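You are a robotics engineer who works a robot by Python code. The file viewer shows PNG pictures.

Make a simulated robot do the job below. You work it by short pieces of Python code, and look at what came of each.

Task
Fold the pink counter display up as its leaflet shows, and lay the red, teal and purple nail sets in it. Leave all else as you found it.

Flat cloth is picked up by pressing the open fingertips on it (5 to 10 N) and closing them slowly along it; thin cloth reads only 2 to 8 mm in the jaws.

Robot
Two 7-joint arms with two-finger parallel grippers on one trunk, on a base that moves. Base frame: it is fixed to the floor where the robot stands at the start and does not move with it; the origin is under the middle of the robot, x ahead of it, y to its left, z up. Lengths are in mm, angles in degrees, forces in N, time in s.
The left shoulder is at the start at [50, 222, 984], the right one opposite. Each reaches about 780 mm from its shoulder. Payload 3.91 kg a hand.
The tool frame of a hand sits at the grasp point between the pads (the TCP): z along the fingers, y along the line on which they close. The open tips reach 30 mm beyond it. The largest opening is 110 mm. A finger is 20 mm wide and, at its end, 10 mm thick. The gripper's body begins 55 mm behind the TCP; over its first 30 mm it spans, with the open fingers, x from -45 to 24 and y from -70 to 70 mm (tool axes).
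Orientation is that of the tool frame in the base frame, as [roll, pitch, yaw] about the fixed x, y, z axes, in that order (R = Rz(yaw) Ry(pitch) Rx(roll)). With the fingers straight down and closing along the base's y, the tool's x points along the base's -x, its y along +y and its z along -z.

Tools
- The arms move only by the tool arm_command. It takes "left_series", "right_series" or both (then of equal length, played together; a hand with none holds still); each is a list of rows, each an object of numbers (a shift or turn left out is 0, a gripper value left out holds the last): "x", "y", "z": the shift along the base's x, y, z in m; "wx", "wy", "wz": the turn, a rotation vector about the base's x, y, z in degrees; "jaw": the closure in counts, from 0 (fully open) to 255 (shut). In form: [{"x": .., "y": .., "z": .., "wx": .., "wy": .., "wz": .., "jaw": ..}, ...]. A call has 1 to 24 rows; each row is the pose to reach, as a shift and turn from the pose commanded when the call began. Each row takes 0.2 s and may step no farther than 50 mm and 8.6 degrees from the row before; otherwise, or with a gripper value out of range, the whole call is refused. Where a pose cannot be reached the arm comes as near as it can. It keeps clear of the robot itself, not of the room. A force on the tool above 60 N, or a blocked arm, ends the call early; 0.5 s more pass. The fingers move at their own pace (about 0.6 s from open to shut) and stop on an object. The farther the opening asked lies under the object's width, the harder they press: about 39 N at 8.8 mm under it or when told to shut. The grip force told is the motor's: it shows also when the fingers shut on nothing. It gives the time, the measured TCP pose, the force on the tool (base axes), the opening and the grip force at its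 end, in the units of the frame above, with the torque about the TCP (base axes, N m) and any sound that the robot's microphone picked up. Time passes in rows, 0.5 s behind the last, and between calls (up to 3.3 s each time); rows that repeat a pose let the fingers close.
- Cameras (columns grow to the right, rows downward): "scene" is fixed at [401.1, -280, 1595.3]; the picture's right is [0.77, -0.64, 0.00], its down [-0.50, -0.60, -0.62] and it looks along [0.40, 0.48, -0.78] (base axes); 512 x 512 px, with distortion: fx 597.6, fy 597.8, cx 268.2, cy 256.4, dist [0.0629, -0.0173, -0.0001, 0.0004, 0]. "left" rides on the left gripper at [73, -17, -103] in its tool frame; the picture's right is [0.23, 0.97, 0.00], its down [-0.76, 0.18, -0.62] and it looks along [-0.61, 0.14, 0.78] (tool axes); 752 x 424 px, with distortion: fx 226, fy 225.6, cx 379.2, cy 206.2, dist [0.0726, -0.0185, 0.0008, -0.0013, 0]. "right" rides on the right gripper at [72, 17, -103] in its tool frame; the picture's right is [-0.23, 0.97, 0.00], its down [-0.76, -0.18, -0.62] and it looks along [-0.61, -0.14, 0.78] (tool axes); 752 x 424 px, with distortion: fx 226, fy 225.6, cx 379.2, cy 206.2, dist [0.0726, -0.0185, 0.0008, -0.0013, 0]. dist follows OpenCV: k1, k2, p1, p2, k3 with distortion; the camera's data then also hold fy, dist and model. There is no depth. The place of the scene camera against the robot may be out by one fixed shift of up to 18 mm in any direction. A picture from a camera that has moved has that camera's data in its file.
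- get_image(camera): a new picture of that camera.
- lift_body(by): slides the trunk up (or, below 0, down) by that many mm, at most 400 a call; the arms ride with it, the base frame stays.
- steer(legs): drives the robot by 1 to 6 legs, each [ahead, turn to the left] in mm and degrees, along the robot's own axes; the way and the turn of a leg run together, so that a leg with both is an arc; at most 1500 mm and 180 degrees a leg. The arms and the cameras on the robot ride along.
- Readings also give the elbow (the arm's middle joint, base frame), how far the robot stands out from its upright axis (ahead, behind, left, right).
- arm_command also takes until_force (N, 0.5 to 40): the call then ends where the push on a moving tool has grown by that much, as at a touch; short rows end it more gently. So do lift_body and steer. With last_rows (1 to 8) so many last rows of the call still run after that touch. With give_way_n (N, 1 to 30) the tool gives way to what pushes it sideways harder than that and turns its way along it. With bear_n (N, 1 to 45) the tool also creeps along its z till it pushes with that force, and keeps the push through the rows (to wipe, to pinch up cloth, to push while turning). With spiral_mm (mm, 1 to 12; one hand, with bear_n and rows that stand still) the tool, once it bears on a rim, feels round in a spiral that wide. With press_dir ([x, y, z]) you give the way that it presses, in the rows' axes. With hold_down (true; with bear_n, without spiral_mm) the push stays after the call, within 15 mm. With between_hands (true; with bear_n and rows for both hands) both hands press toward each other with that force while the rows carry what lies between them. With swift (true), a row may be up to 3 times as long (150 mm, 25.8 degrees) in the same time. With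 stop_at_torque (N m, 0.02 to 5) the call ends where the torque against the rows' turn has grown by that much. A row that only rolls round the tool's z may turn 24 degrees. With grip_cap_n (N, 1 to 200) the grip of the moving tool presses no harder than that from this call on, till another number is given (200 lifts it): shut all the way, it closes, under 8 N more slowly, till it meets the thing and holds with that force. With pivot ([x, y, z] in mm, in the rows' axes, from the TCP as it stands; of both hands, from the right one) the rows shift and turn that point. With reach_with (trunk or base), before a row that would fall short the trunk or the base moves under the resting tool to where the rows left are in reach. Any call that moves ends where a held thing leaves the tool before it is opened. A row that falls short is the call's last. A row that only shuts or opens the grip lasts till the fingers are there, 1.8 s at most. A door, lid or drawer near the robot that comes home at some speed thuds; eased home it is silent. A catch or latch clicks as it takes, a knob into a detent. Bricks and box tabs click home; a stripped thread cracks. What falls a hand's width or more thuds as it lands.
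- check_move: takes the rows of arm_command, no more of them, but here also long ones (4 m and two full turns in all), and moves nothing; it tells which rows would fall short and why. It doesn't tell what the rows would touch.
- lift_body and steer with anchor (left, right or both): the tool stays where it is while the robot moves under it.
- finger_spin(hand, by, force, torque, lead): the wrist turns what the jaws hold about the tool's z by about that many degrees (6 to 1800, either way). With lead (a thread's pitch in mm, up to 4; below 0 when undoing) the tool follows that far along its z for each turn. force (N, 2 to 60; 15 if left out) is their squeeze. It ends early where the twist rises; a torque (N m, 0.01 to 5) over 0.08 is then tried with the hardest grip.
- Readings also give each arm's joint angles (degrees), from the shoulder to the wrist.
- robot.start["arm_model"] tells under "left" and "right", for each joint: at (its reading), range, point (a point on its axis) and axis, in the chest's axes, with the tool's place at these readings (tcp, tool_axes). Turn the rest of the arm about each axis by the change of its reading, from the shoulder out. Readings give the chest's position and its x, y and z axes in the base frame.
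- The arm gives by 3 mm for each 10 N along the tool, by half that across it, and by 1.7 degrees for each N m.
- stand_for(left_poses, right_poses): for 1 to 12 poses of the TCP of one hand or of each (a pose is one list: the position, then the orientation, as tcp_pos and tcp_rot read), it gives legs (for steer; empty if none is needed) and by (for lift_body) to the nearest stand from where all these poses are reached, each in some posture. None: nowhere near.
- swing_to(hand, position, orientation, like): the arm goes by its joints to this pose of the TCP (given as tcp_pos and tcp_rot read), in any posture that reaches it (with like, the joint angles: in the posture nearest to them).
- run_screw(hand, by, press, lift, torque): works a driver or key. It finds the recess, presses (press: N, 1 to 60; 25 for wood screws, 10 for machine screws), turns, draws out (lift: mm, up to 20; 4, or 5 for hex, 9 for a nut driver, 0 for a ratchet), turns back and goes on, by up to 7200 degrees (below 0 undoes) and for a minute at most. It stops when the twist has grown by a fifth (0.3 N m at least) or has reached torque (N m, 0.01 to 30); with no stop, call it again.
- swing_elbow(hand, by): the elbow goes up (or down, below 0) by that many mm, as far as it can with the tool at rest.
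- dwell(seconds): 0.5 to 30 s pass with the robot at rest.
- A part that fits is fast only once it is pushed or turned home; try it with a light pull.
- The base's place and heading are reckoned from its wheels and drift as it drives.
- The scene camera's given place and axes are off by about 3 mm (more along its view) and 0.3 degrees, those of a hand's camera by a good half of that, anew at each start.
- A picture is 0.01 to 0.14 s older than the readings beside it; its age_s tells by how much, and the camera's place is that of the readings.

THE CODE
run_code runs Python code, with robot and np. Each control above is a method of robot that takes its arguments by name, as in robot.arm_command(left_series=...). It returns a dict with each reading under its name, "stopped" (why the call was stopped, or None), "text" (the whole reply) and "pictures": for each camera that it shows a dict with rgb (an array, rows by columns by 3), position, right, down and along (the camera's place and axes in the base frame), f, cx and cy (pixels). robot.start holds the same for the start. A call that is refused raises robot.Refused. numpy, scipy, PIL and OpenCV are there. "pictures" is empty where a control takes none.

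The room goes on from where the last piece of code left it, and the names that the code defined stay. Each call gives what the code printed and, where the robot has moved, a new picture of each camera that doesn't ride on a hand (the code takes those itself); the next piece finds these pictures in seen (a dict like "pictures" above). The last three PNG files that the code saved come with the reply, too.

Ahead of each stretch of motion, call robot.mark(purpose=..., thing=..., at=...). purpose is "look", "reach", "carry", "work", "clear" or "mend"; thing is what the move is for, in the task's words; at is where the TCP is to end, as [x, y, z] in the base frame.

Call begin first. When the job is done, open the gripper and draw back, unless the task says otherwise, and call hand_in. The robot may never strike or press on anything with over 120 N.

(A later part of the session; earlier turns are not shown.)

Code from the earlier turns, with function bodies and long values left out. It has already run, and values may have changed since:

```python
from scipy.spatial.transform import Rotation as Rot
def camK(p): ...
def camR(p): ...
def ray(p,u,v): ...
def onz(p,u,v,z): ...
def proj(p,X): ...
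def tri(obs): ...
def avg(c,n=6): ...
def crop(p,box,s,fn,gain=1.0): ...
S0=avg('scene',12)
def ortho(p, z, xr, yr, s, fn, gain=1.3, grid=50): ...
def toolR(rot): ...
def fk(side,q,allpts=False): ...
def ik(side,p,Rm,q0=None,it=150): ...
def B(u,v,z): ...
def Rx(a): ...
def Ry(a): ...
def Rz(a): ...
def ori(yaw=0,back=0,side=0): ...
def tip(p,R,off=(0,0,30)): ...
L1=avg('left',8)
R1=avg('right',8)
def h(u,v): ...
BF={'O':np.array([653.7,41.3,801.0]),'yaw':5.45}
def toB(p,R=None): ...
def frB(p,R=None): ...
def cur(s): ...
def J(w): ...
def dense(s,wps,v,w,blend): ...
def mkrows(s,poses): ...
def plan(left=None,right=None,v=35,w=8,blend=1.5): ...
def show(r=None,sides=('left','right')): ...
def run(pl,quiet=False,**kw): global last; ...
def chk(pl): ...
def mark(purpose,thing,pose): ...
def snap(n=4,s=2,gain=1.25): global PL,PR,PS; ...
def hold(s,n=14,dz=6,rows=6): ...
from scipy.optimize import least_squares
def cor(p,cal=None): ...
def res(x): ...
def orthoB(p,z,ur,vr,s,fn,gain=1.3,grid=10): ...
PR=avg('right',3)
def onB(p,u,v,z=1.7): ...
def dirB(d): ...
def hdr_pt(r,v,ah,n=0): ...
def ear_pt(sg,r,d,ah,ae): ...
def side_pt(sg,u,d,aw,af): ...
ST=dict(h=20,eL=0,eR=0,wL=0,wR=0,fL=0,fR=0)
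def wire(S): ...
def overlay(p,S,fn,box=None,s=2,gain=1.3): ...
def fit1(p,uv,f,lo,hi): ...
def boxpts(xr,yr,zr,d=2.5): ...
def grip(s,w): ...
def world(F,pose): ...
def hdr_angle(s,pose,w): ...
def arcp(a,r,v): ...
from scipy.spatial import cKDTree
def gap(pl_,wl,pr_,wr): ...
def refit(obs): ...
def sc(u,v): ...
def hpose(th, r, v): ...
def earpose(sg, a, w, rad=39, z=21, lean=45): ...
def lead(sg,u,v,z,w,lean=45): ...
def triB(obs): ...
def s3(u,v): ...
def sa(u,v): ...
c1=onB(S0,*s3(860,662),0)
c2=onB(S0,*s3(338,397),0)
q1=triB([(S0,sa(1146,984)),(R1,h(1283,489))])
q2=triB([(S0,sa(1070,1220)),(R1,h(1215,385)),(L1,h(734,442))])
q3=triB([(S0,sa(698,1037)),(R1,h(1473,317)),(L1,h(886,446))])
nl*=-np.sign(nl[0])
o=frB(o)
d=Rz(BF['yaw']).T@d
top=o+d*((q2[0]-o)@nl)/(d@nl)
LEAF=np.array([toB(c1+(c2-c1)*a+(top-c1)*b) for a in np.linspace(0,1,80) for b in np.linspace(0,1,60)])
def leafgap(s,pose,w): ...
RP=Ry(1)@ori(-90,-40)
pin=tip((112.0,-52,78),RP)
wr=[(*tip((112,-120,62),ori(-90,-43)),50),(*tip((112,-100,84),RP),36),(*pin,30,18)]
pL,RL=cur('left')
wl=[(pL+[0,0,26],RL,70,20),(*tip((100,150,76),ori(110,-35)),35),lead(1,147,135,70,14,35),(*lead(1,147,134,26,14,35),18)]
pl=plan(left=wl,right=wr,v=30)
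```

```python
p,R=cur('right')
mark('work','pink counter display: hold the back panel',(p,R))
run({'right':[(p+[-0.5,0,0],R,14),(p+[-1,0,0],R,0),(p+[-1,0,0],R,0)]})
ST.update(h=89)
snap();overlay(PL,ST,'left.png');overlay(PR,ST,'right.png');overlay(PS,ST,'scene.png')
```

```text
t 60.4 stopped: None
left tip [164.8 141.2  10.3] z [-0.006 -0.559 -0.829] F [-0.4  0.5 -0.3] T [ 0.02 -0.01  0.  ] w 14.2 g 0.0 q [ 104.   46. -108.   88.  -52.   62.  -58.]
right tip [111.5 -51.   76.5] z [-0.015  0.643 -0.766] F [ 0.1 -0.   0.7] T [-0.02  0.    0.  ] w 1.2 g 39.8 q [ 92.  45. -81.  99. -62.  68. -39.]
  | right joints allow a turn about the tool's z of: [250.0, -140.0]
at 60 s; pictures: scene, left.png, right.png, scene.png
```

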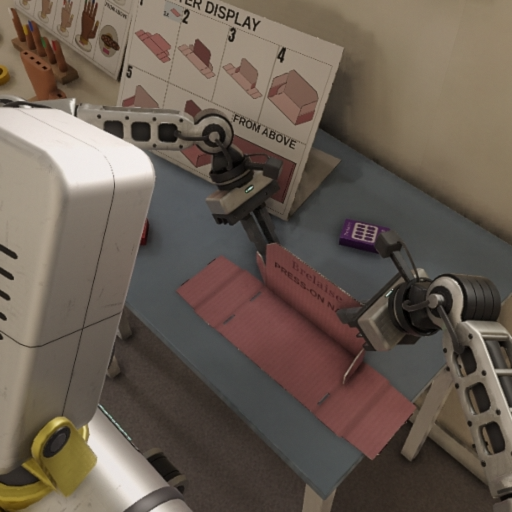

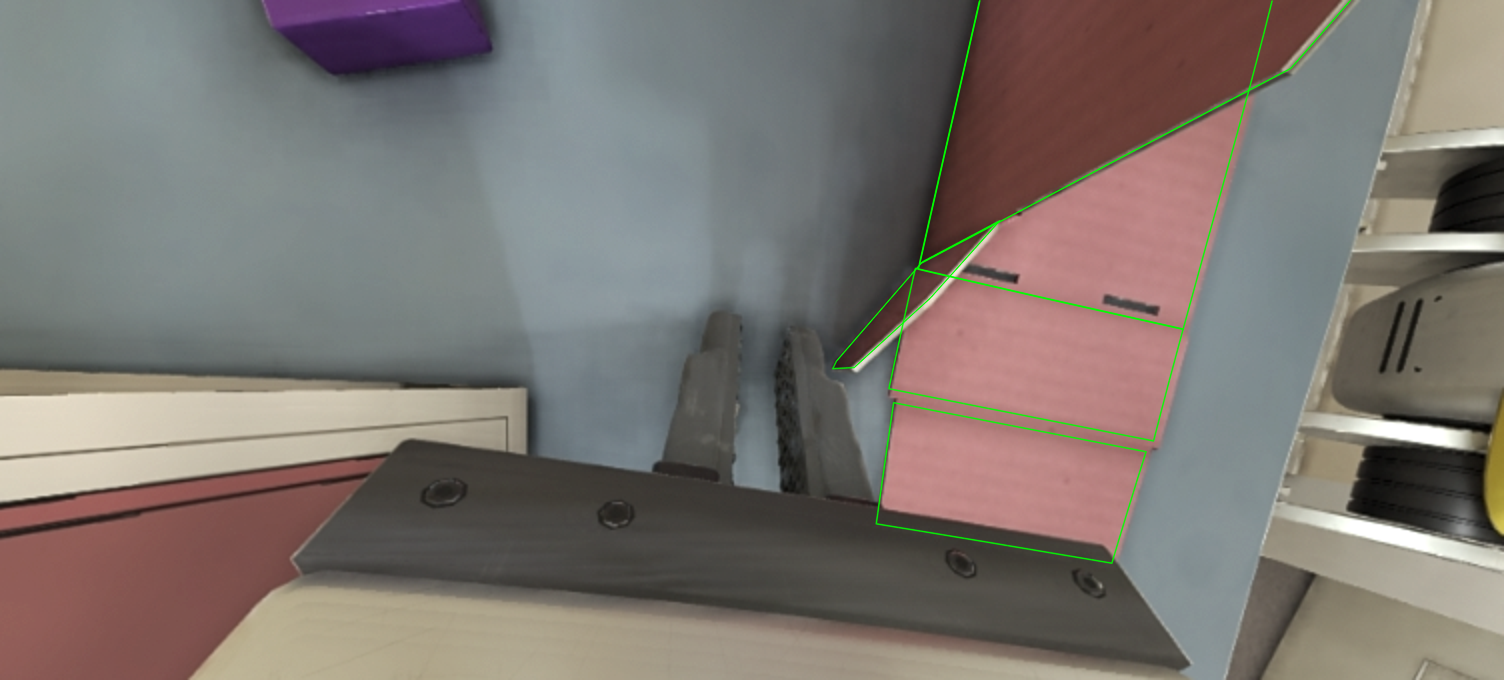

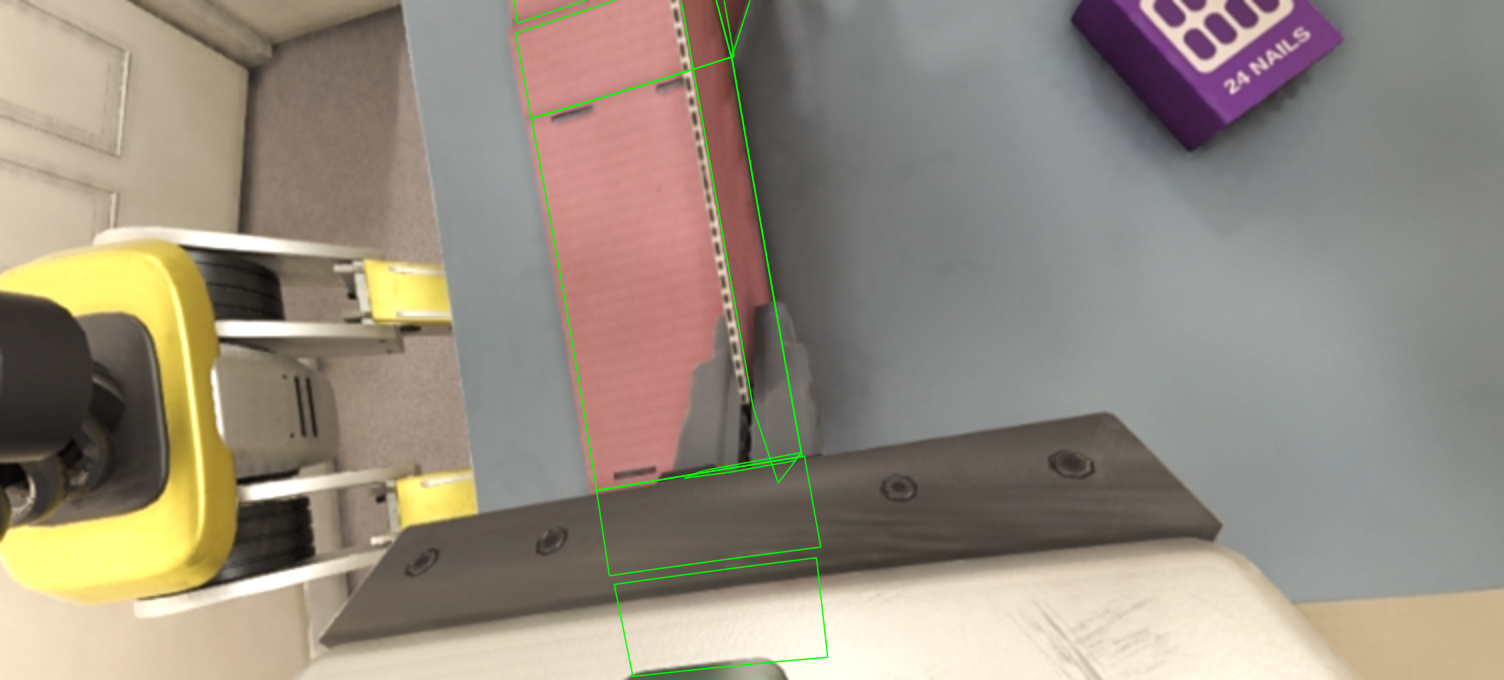

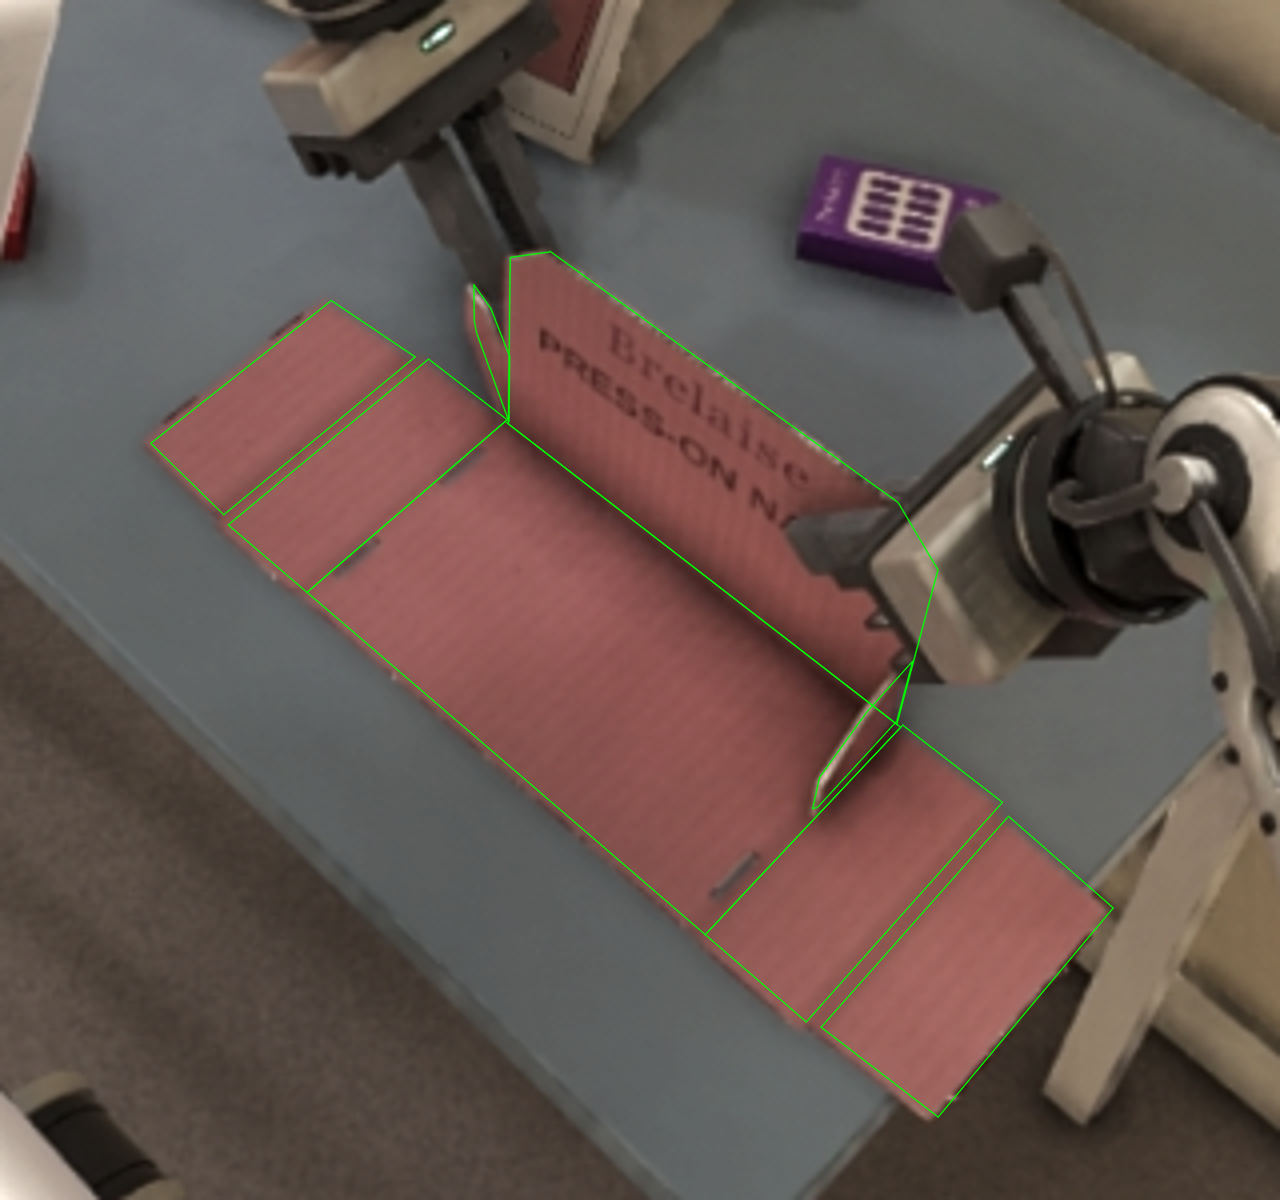

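```python
BF['O']=toB((-1.6,0.3,0));UH=111.7
wp=[lead(1,130,136,21,16,36),lead(1,114,137,21,28,40)]+[earpose(1,a,w_,lean=l) for a,w_,l in ((12,36,42),(25,44,44),(38,50,45),(50,54,45),(62,54,45),(75,54,45),(88,54,45),(100,54,45))]
pl=plan(left=wp,v=9);chk(pl);print([leafgap('left',a,a[2]) for a in pl['left'][::3]])
mark('work','pink counter display: fold the left ear in',wp[-1])
r=run(pl)
ok=r['stopped'] is None and np.linalg.norm(r['left_force'])<4 and np.linalg.norm(cur('left')[0]-wp[-1][0])<3.5
print(ok,cur('left')[0]-wp[-1][0])
ST.update(eL=100)
snap(2);overlay(PL,ST,'left.png');overlay(PR,ST,'right.png');overlay(PS,ST,'scene.png')
```

```text
rows 12 every row is in reach
[np.float64(23.4), np.float64(42.3), np.float64(57.4), np.float64(72.1)]
t 63.1 stopped: None
left tip [ 98.6 101.   14.6] z [ 0.003 -0.707 -0.707] F [0.7 0.4 0.1] T [ 0.03 -0.04 -0.02] w 53.0 g 0.0 q [ 101.   55. -107.  107.  -51.   48.  -54.]
right tip [112.9 -51.6  76.5] z [-0.017  0.643 -0.766] F [-0.5  0.1  1.3] T [-0.01  0.03  0.06] w 1.2 g 38.8 q [ 92.  45. -81.  99. -61.  69. -39.]
  | left joints allow a turn about the tool's z of: [120.0, -250.0]
True [-1.65607557  1.2079396   0.65786438]
at 63 s; pictures: scene, left.png, right.png, scene.png
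```

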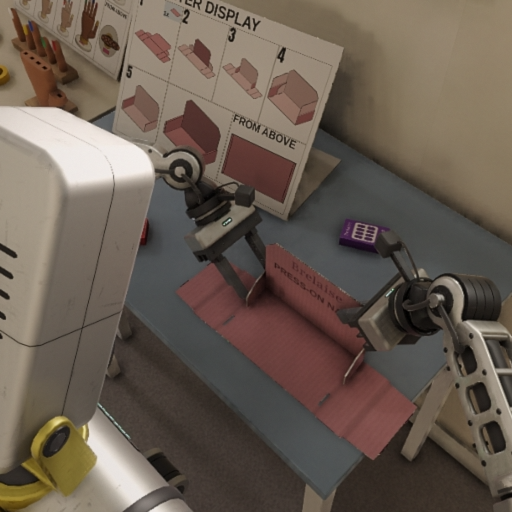

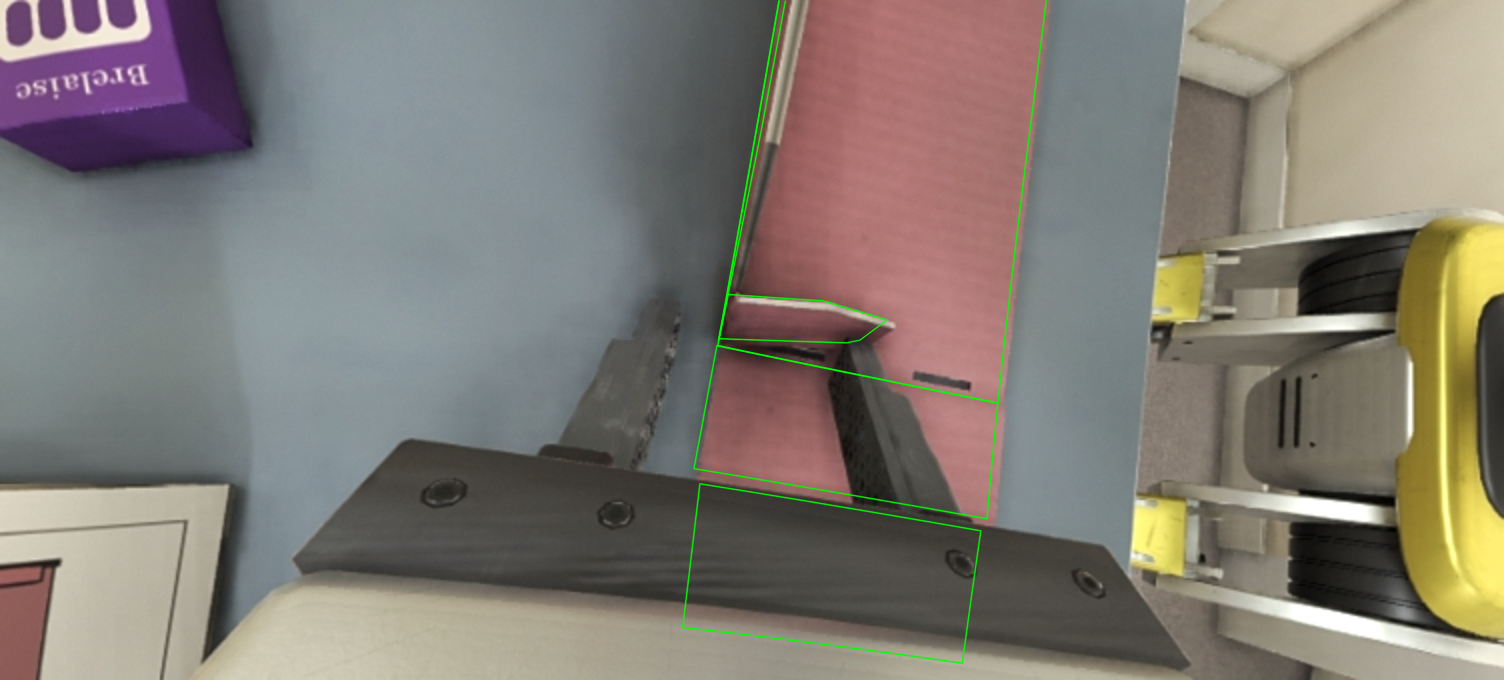

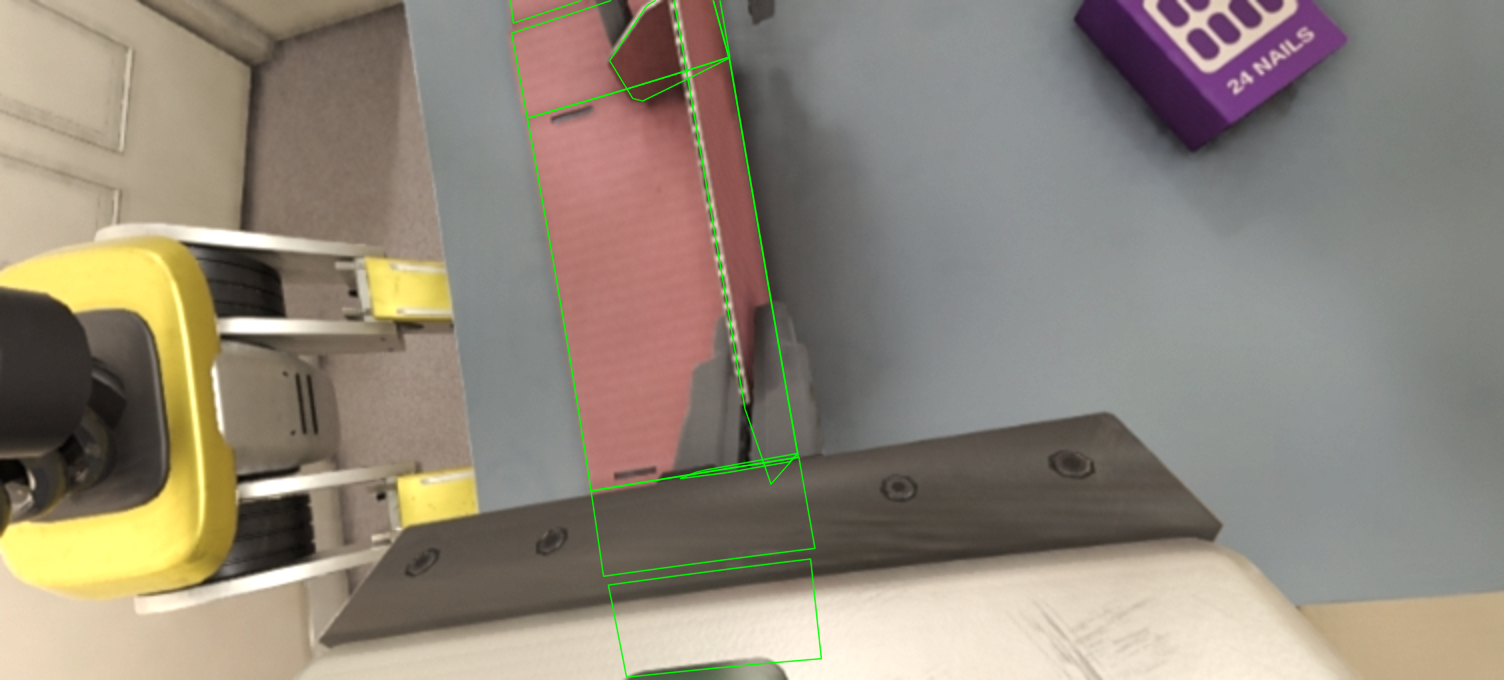

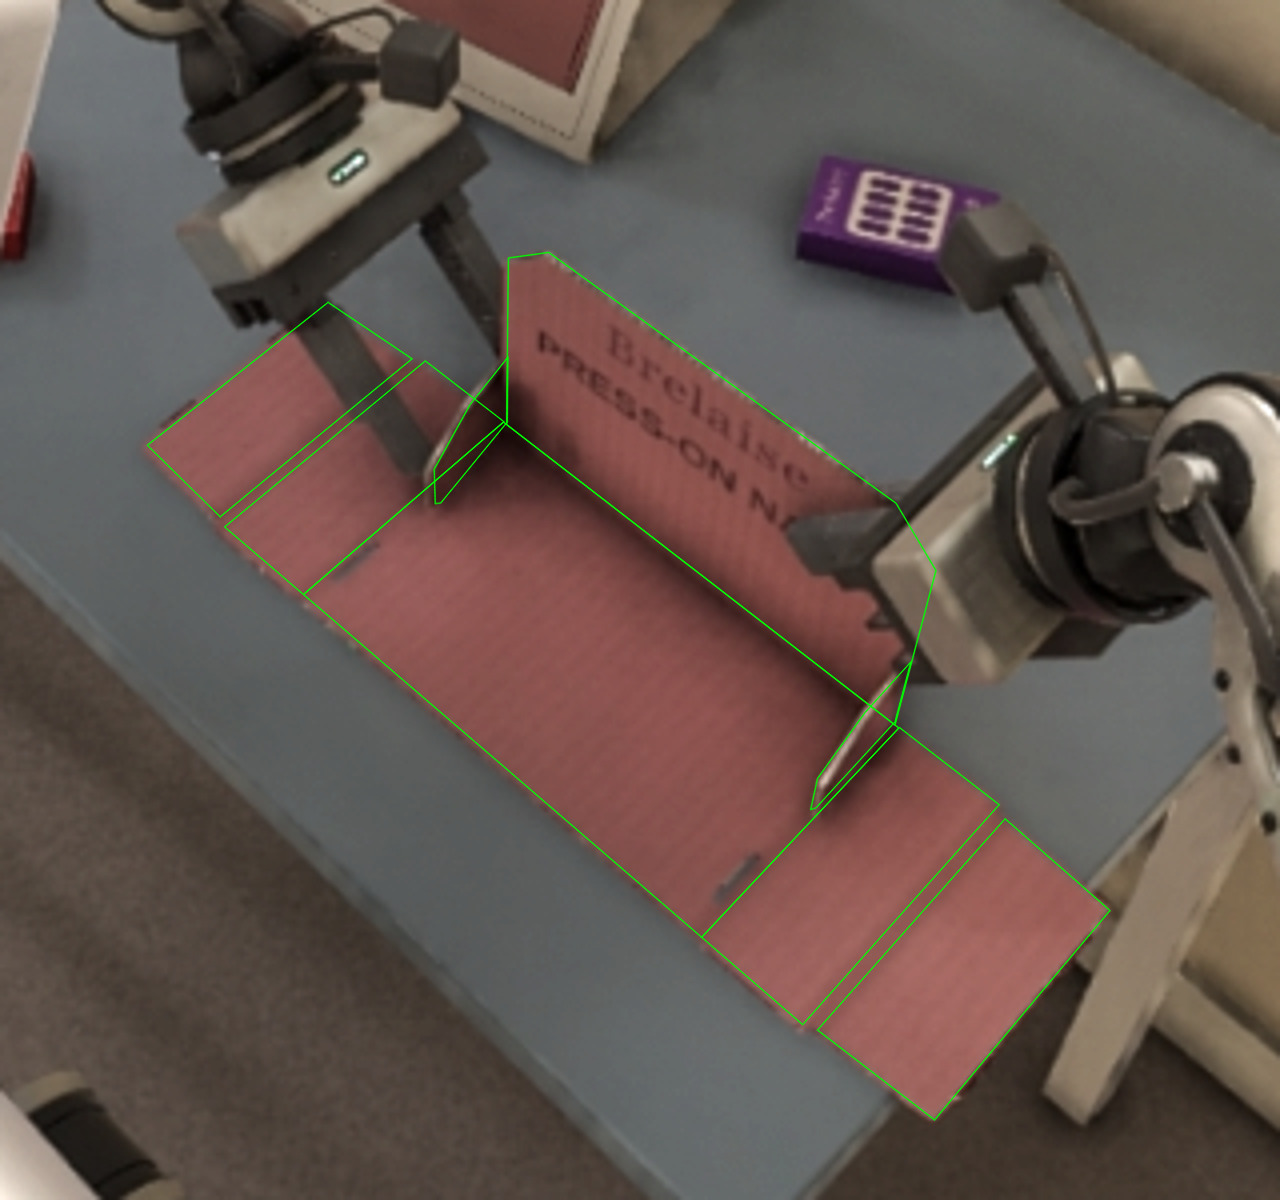

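```python
UH=111.0
wp=[earpose(1,a,w_) for a,w_ in ((112,52),(124,47),(136,40),(146,33),(155,25),(162,18),(167,12.3))]
mark('work','pink counter display: crease the left ear',wp[-1])
run({'left':wp+[wp[-1]]})
wp=[earpose(1,a,w_) for a,w_ in ((158,22),(144,34),(128,45),(110,52),(92,54),(76,54),(66,54))]
mark('clear','pink counter display: left ear',wp[-1])
run({'left':wp})
UH=111.5
ST.update(eL=89)
snap();overlay(PL,ST,'left.png');overlay(PR,ST,'right.png');overlay(PS,ST,'scene.png')
```

```text
t 65.1 stopped: None
left tip [108.9  68.9  14.1] z [-0.002 -0.71  -0.705] F [ 0.5  0.5 -0.1] T [ 0.01 -0.07 -0.01] w 12.6 g 0.1 q [ 100.   49. -106.  105.  -51.   46.  -52.]
right tip [113.1 -51.5  76.6] z [-0.015  0.643 -0.766] F [1.3 0.4 0.4] T [ 0.01 -0.02 -0.04] w 1.2 g 38.4 q [ 92.  45. -81.  99. -62.  68. -39.]
  | left joints allow a turn about the tool's z of: [130.0, -260.0]
t 66.8 stopped: None
left tip [111.  122.3  15.5] z [ 0.003 -0.706 -0.708] F [-0.3 -0.2  0.4] T [-0.01 -0.03  0.  ] w 52.2 g 0.0 q [ 101.   57. -107.  104.  -48.   51.  -59.]
right tip [113.  -51.4  76.6] z [-0.017  0.643 -0.766] F [-0.2  0.4  0.3] T [-0.04  0.01  0.01] w 1.2 g 39.7 q [ 92.  45. -81.  99. -61.  69. -39.]
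  | left joints allow a turn about the tool's z of: [120.0, -260.0]
at 67 s; pictures: scene, left.png, right.png, scene.png
```

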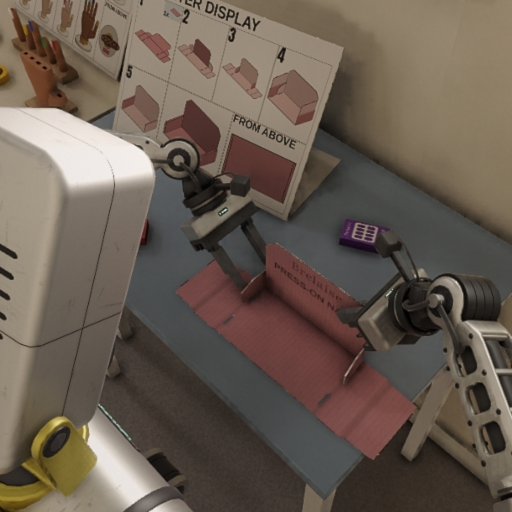

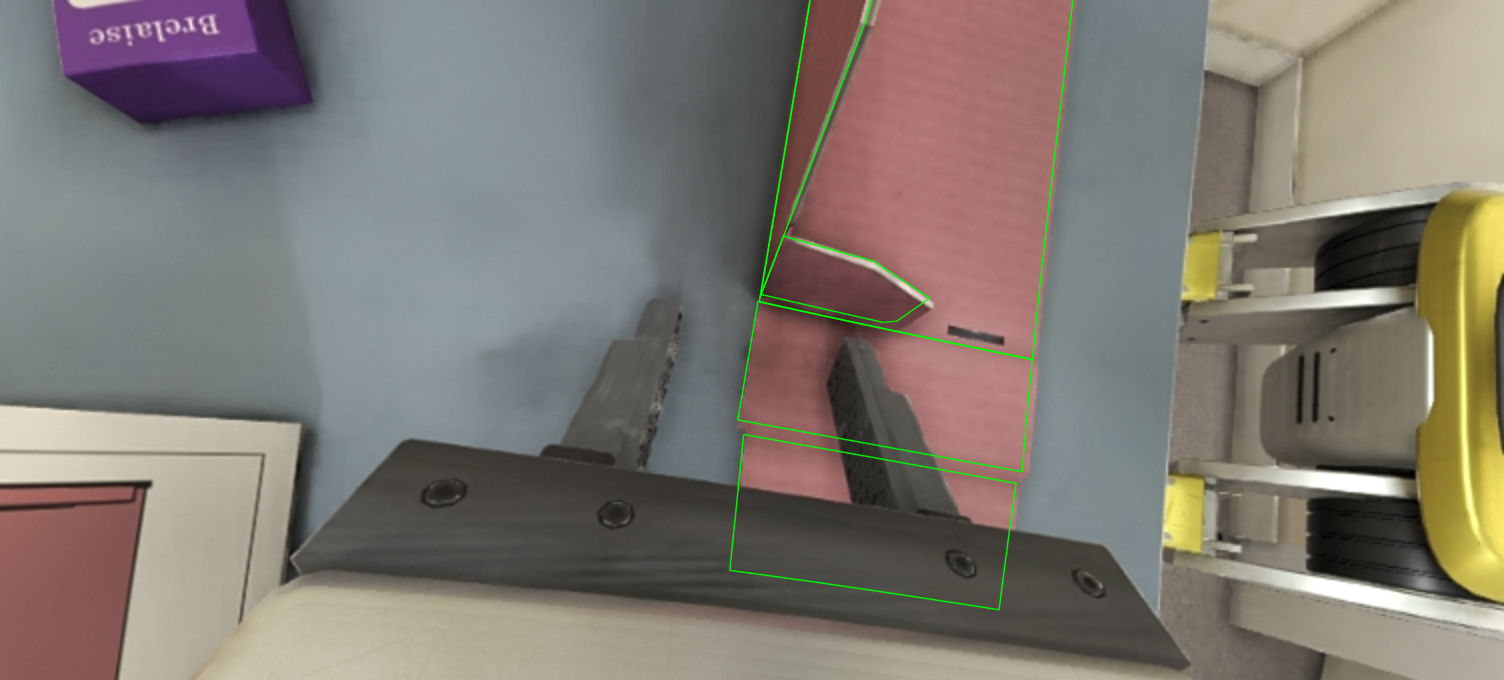

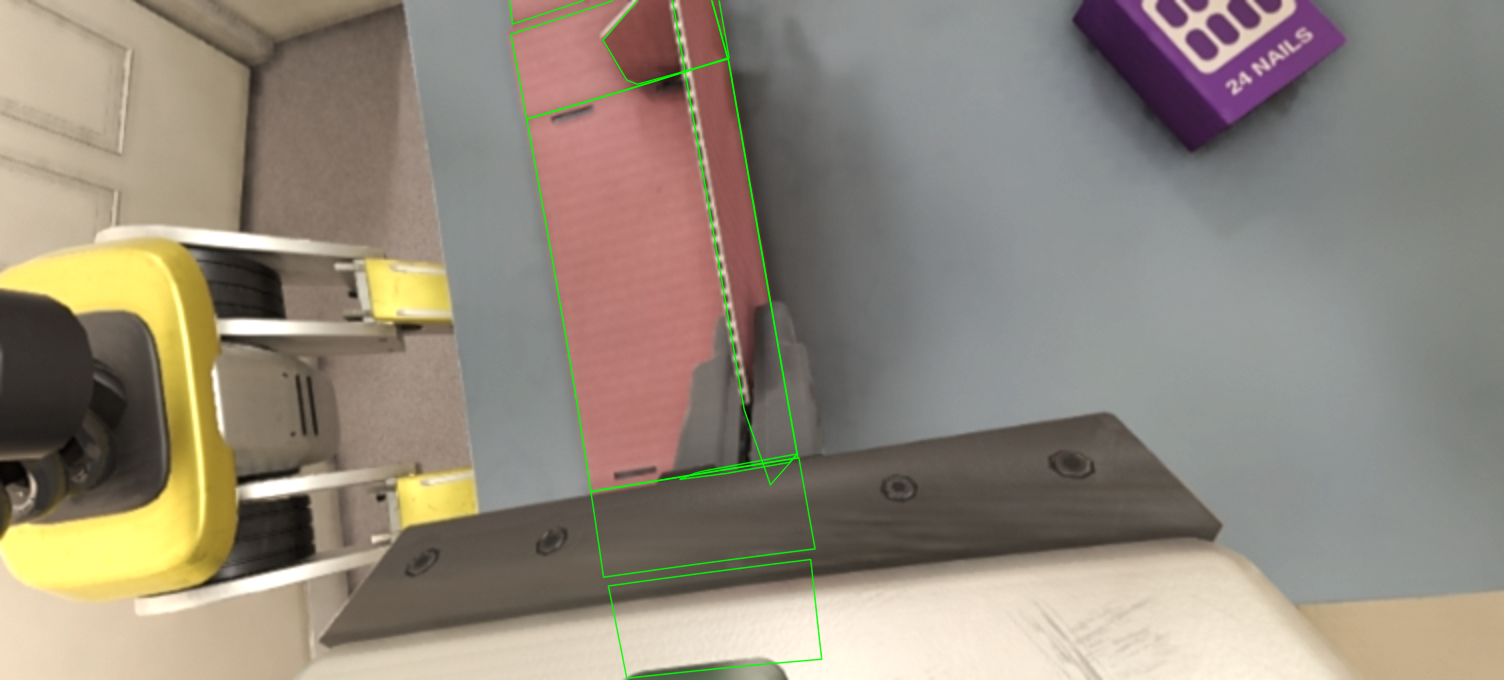

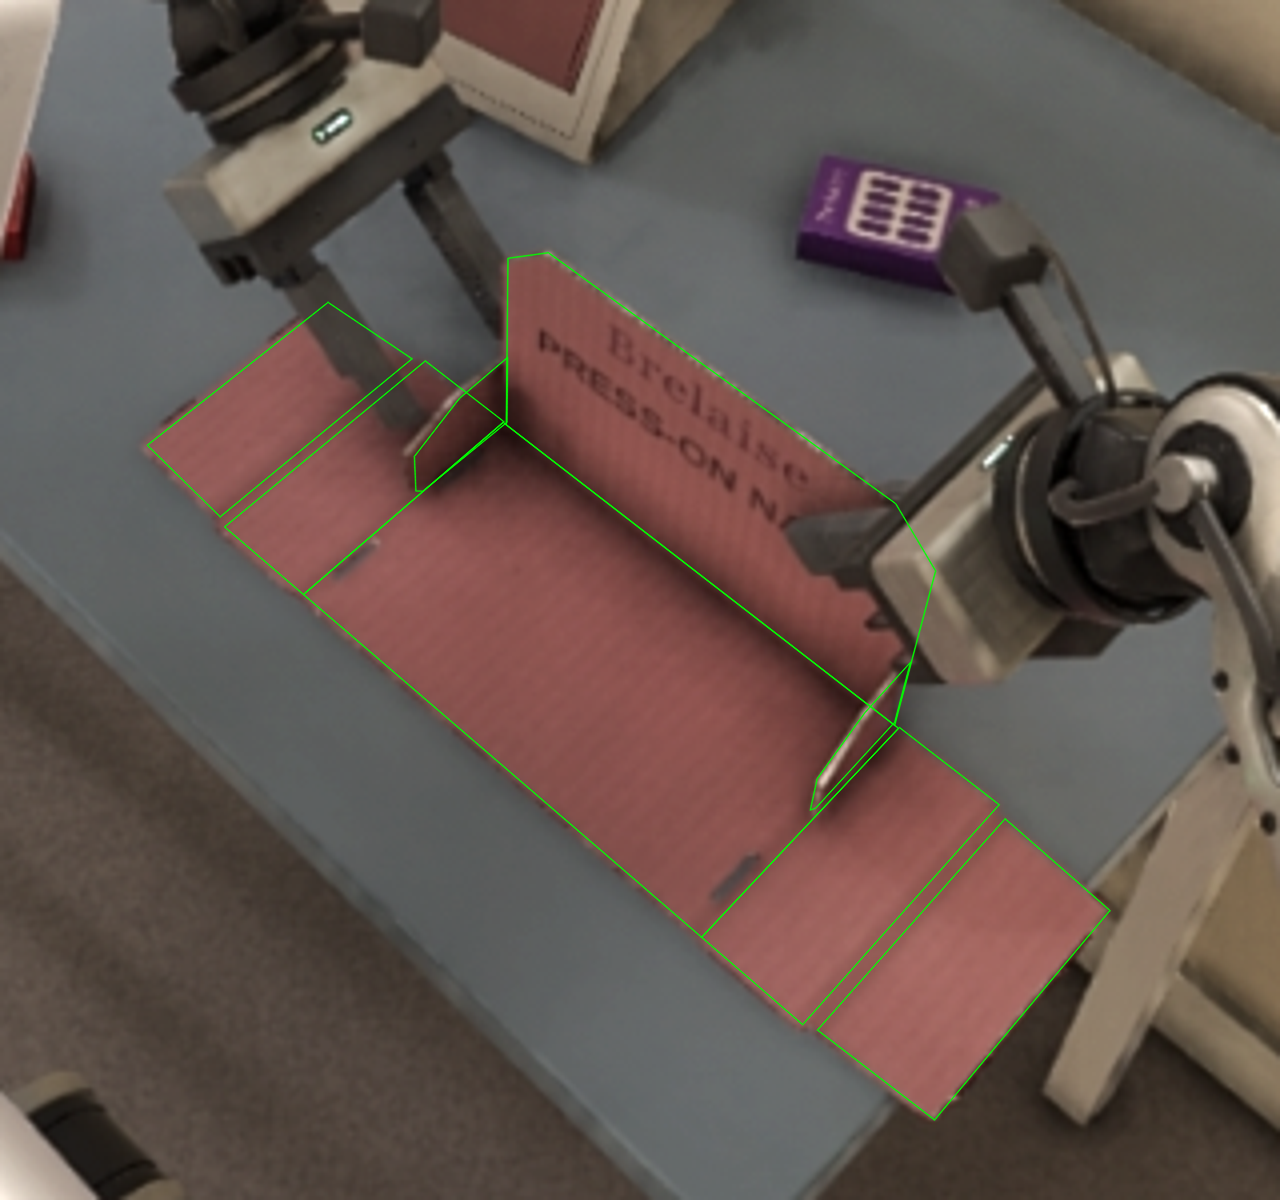

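```python
def Ro(sg,al): return ori(180*sg,0,-al*sg)
UF=55
def backp(sg,v,z,al,w=0): return (*tip((UF,sg*v,z),Ro(sg,al),(0,sg*(w/2+10),30)),w)
def padp(sg,v,z,al,w): return (*tip((UF,sg*v,z),Ro(sg,al),(0,sg*w/2,30)),w)
print('red',[onB(L1,*h(*q),21).round() for q in ((961,232),(983,286),(1106,228),(1095,162))])
wl=[(*tip((100,150,34),ori(105,-38)),35),(*tip((72,205,36),ori(150,-14,-26)),0),backp(1,212,14,30)]
pl=plan(left=wl,v=30);chk(pl)
for a in pl['left']:
    X=world(grip('left',a[2]),a);b=X['body'];m=b[:,1]>305
    print(leafgap('left',a,a[2]),min(X['f+'][:,2].min(),X['f-'][:,2].min()).round(1),b[:,2].min().round(1),b[m,2].min().round(1) if m.any() else None,hdr_angle('left',a,a[2]))
```

```text
red [array([ 32., 304.,  21.]), array([ 64., 338.,  21.]), array([ 12., 396.,  21.]), array([-21., 363.,  21.])]
rows 14 every row is in reach
70.4 10.6 47.2 None {}
88.2 19.4 60.6 None {}
105.0 26.7 71.6 None {}
112.5 26.1 70.3 None {}
116.7 25.2 68.3 113.6 {}
115.8 24.9 67.0 96.4 {}
116.0 25.3 66.6 83.6 {}
117.1 26.4 67.0 67.0 {}
116.2 28.0 68.3 68.3 {}
108.7 27.1 67.4 67.4 {}
103.2 20.1 60.7 60.7 {}
99.5 12.9 54.5 54.5 {}
97.5 5.8 49.0 49.0 {}
97.3 4.0 47.6 47.6 {}
at 67 s; pictures: scene
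```

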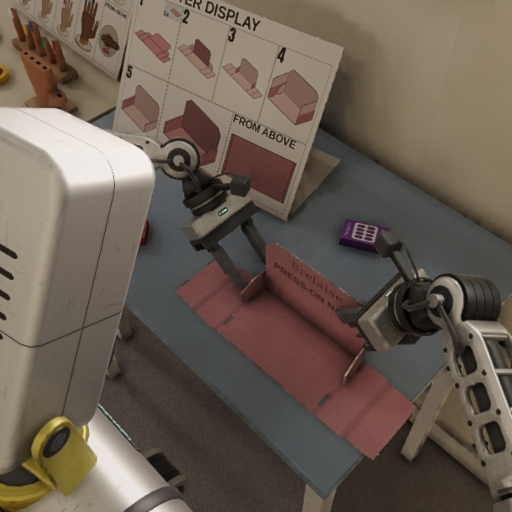

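```python
mark('reach','pink counter display: left side wall',wl[-1])
run(pl)
pR0,RR0=cur('right')
up=np.array([0,-28,62.])
sR=[.08,.28,.55,.8,.95,1,1];sL=[0,.08,.28,.52,.76,.93,1]
pl={'right':[(pR0+up*s,RR0,None) for s in sR],'left':[(*backp(1,212-60*s,14,30)[:2],None) for s in sL]}
chk(pl)
mark('work','pink counter display: lift it to get a finger under the left side wall',pl['left'][-1])
run(pl)
BF['O']=toB((0,-28,62))
snap();overlay(PL,ST,'left.png');overlay(PR,ST,'right.png');overlay(PS,ST,'scene.png')
BF['O']=toB((0,0,-62))
```

```text
t 70.0 stopped: None
left tip [ 55.2 219.8   7. ] z [ 0.    -0.503 -0.864] F [-0.1  0.5  1.4] T [ 0.02  0.02 -0.03] w 0.0 g 28.4 q [ 121.   70. -124.  115.  -58.   62.   35.]
right tip [113.  -51.4  76.6] z [-0.017  0.643 -0.766] F [ 0.3  0.2 -0.1] T [-0.01  0.02  0.  ] w 1.2 g 38.4 q [ 92.  45. -81.  99. -62.  68. -39.]
  | left joints allow a turn about the tool's z of: [210.0, -140.0]
rows 7 every row is in reach
t 71.9 stopped: None
left tip [ 54.5 161.9   8. ] z [ 0.002 -0.498 -0.867] F [-2.   3.5 -0.5] T [ 0.07 -0.01 -0.01] w 0.0 g 28.9 q [ 120.   61. -122.  118.  -59.   56.   45.]
right tip [113.  -82.6 139.8] z [-0.015  0.631 -0.776] F [ 0.3 -3.3  0. ] T [-0.44 -0.01  0.12] w 1.1 g 38.8 q [100.  47. -79.  95. -56.  77. -40.]
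  | left joints allow a turn about the tool's z of: [220.0, -140.0]
  | right joints allow a turn about the tool's z of: [250.0, -140.0]
at 72 s; pictures: scene, left.png, right.png, scene.png
```

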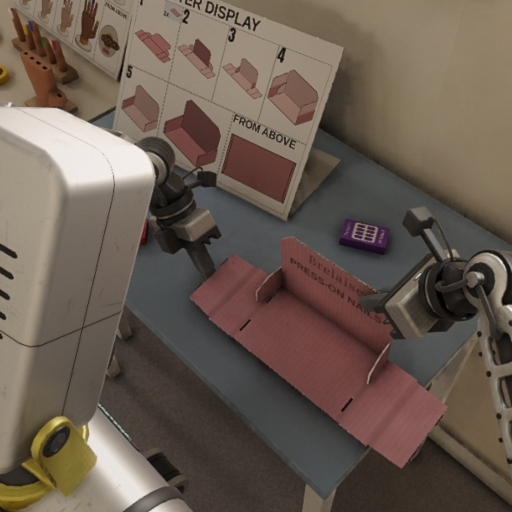

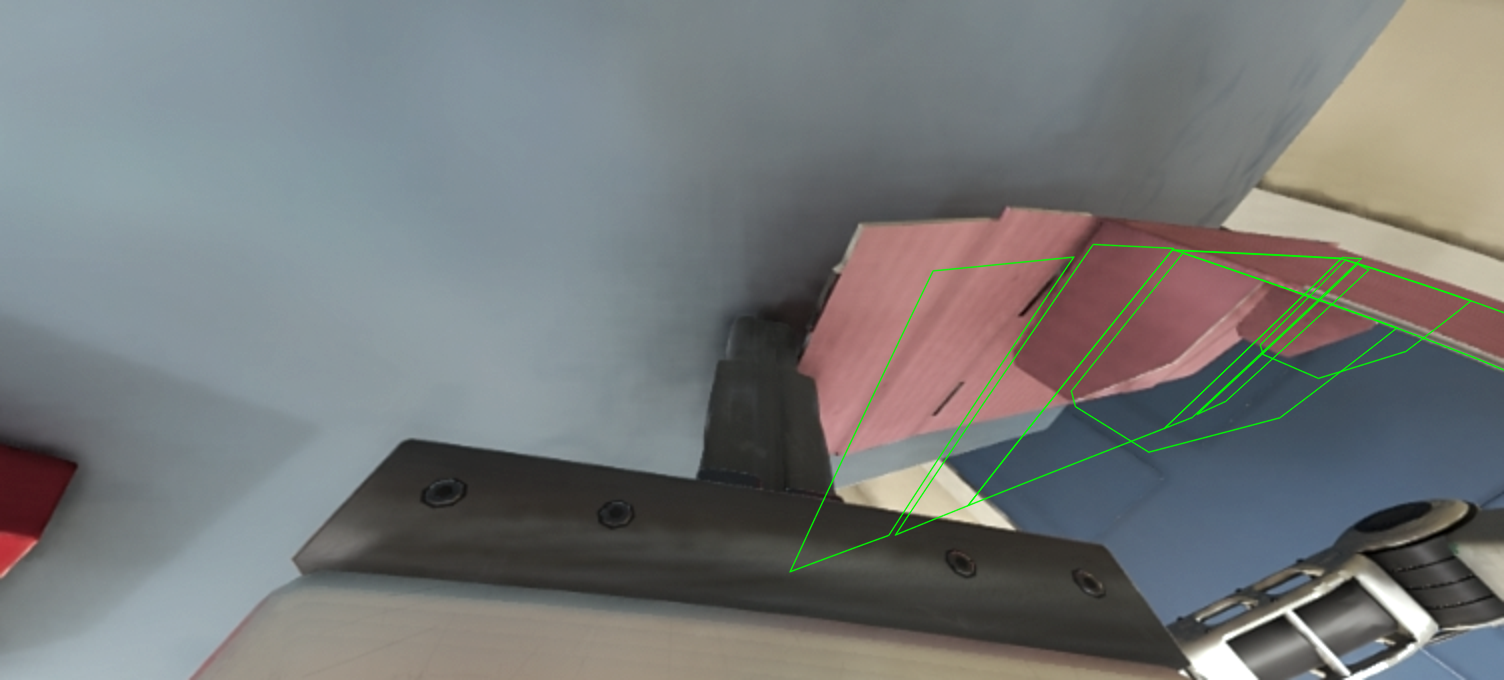

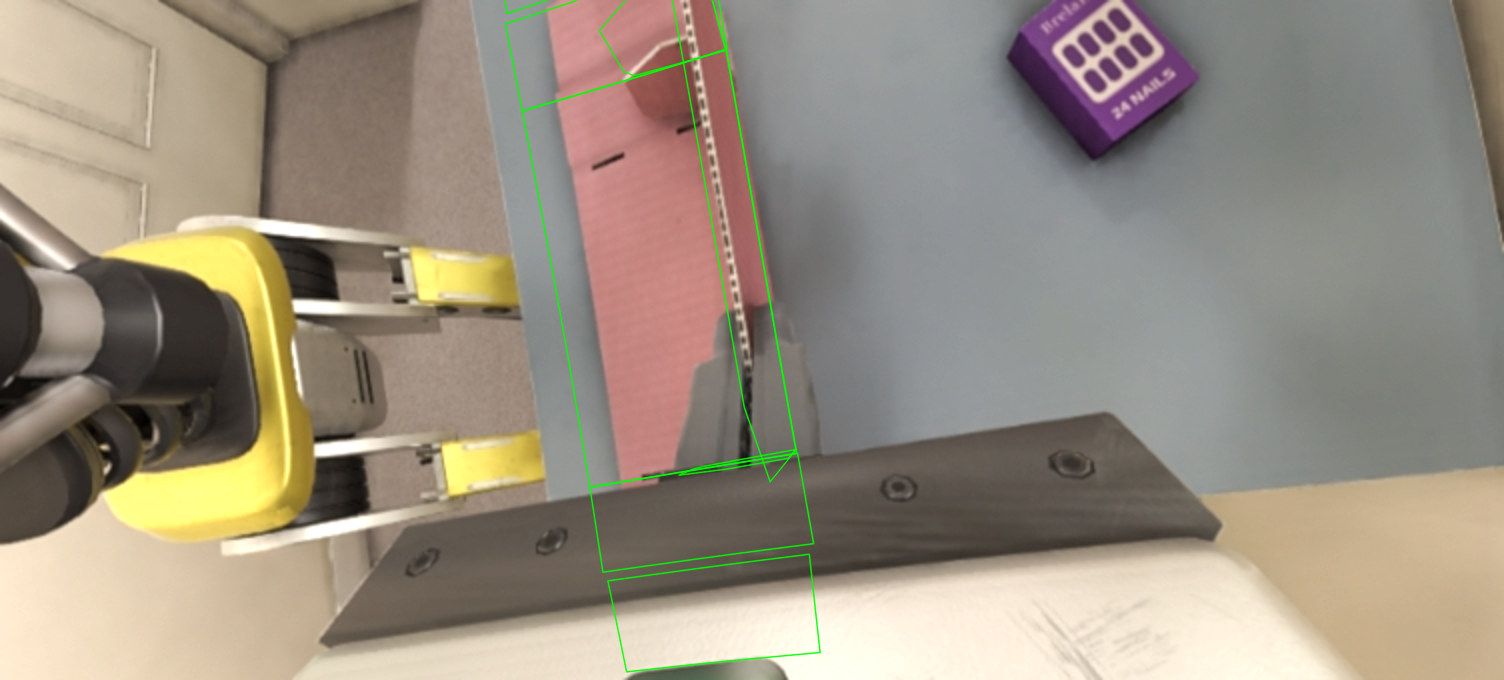

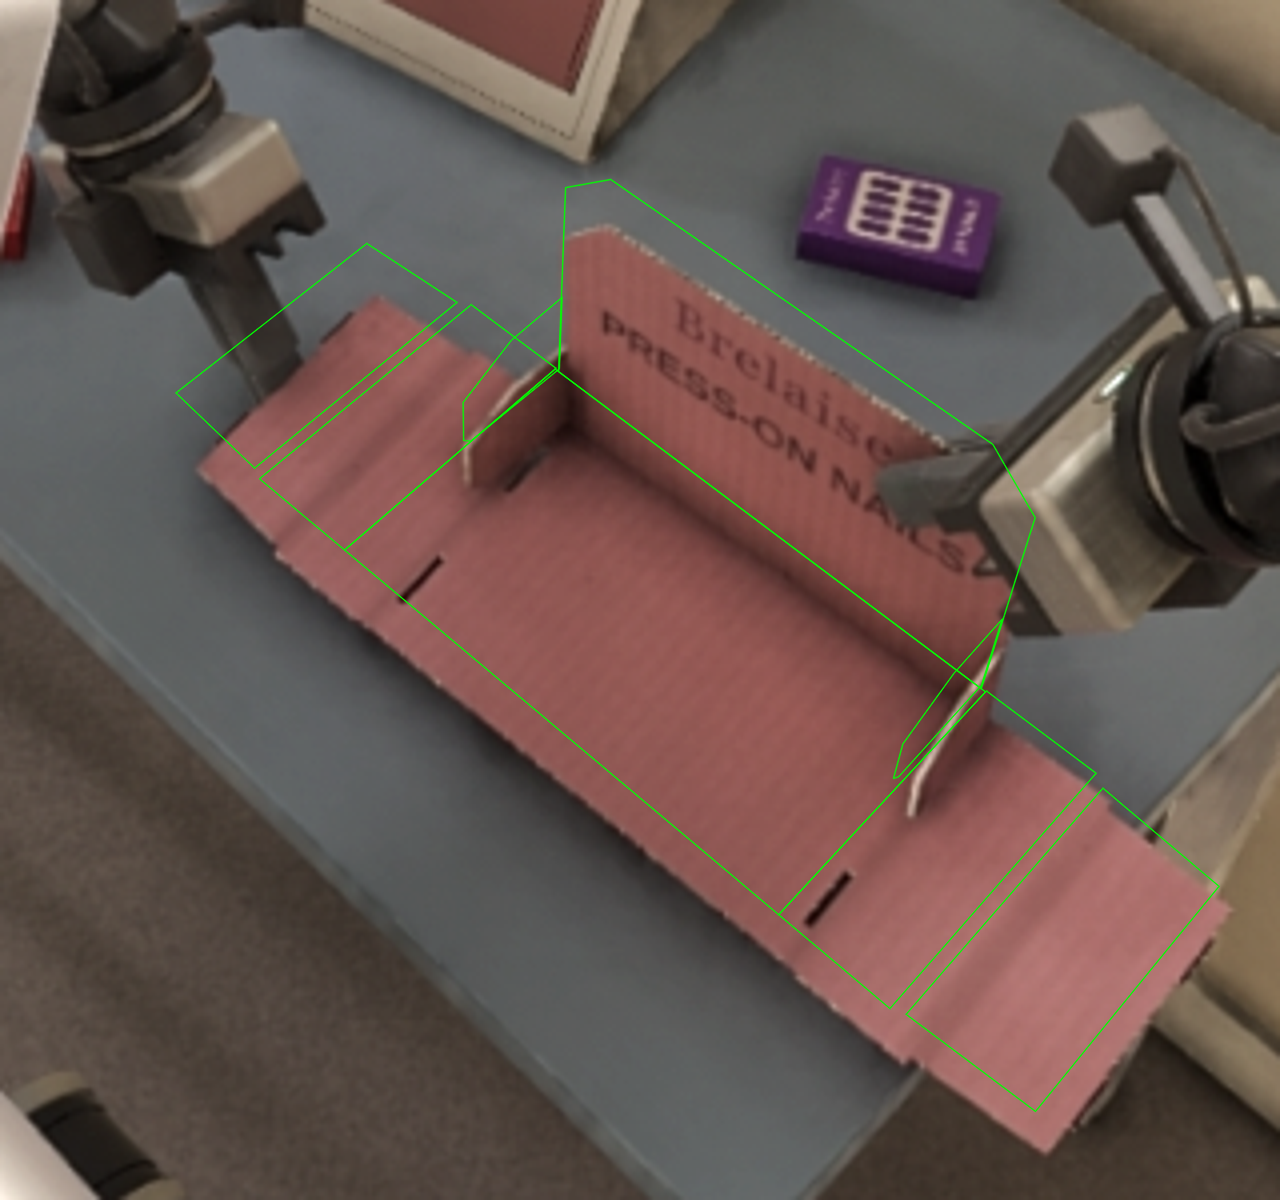

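```python
def mp(name,S):
    k=name[0]
    if k=='h': return hdr_pt(name[1],name[2],S['h'])
    if k=='b': return np.array([name[1],name[2],1.7])
    if k=='s': c='L' if name[1]>0 else 'R';return side_pt(name[1],name[2],name[3],S['w'+c],S['f'+c])
    if k=='e': c='L' if name[1]>0 else 'R';return ear_pt(name[1],name[2],name[3],S['h'],S['e'+c])
def fit6(obs,free,full=True):
    def un(x):
        S=dict(ST);S.update({k:x[6+i] for i,k in enumerate(free)});return x[:3],Rot.from_euler('xyz',x[3:6],degrees=True).as_matrix(),S
    def rs(x):
        t,R,S=un(x);r=[proj(cor(p),toB(R@mp(n,S)+t))[0]-uv for p,uv,n in obs]
        if not full: r.append(x[2:5]*100)
        return np.concatenate(r)
    s=least_squares(rs,np.r_[np.zeros(6),[ST[k] for k in free]],loss='soft_l1')
    print('pose',s.x[:6].round(1),dict(zip(free,s.x[6:].round(1))),'res',np.abs(s.fun).max().round(1),np.sqrt(np.mean(s.fun**2)).round(2));return un(s.x)
ob=[(PS,sc(612,227),('h',124.6,79)),(PS,sc(570,237),('h',105,99)),(PS,sc(380,297),('s',1,105.8,96.7)),(PS,sc(197,468),('s',1,5,96.7)),(PS,sc(1229,909),('s',-1,105.8,96.7)),(PS,sc(1046,1153),('s',-1,5,96.7)),
(PS,sc(402,601),('b',14.3,96.1)),(PS,sc(441,558),('b',37.6,96.1)),(PS,sc(809,923),('b',14.3,-96.1)),(PS,sc(849,875),('b',37.6,-96.1)),(PS,sc(275,552),('s',1,0,46.8)),(PS,sc(474,351),('s',1,112,46.8)),(PS,sc(908,1066),('s',-1,0,46.8)),
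(PL,h(860,224),('s',1,105.8,96.7)),(PL,h(1007,208),('s',1,112,46.8)),(PL,h(934,415),('b',14.3,96.1)),(PL,h(963,383),('b',37.6,96.1)),(PR,h(593,167),('b',14.3,96.1)),(PR,h(623,156),('b',37.6,96.1)),(PR,h(556,95),('s',1,0,46.8))]
tb,Rb,Sb=fit6(ob,['h','wL','fL','wR','fR'])
for n in (('s',1,45,96.7),('s',1,65,96.7),('b',0,100),('b',111,100),('b',0,-100),('b',111,-100),('h',124.6,79),('h',124.6,-79)): print(n,(Rb@mp(n,Sb)+tb).round(1))
p,R=cur('left');print('edge',p+R@[0,10,30],'step',p+R@[0,15,8])
p,R=cur('right');print('R tip in blank',Rb.T@(p+R@[0,0,30]-tb),Rb.T@R[:,2])
```

```text
pose [ 1.9 -8.  23.5 -2.4 -8.4  0.8] {'h': np.float64(79.9), 'wL': np.float64(2.2), 'fL': np.float64(-0.9), 'wR': np.float64(-4.6), 'fR': np.float64(10.7)} res 1.3 0.56
('s', 1, 45, 96.7) [ 44.2 190.1  25.5]
('s', 1, 65, 96.7) [ 64.  190.4  28.4]
('b', 0, 100) [ 0.8 92.  20.9]
('b', 111, 100) [110.6  93.6  37.2]
('b', 0, -100) [   2.5 -107.8   29.3]
('b', 111, -100) [ 112.3 -106.2   45.6]
('h', 124.6, 79) [115.   77.9 161.8]
('h', 124.6, -79) [116.3 -80.  168.4]
edge [ 54.4782166  181.26226808  12.97800695] step [ 54.43908786 187.89450598  34.54214128]
R tip in blank [126.30830609 -52.37974448  96.78921333] [-0.11916166  0.66301691 -0.73905959]
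at 72 s; pictures: none, as the robot has not moved
```

```python
p,R=cur('right');pl_,Rl_=cur('left')
rs_=[(p+[0,0,-z],Rx(1.5*min(1,z/30))@R,None) for z in (2,6,11,16,21,26,31,35,38,40,41.5,43)]
mark('work','pink counter display: set it down with the left flap on the finger',rs_[-3])
run({'right':rs_},until_force=4)
BF['O']=toB((0,-4,0))
ST.update(wL=12,fL=10)
snap();overlay(PL,ST,'left.png');overlay(PR,ST,'right.png');overlay(PS,ST,'scene.png')
```

```text
t 74.8 stopped: None
left tip [ 54.6 189.6   8.2] z [ 0.002 -0.5   -0.866] F [0.5 2.  0. ] T [ 0.02 -0.   -0.01] w 0.0 g 28.3 q [ 120.   61. -122.  118.  -59.   56.   45.]
right tip [114.3 -52.1  96.4] z [-0.017  0.657 -0.753] F [-0.3 -2.1 -0.8] T [-0.2   0.    0.12] w 1.1 g 39.1 q [ 94.  49. -80.  98. -58.  72. -43.]
  | right joints allow a turn about the tool's z of: [250.0, -130.0]
at 75 s; pictures: scene, left.png, right.png, scene.png
```

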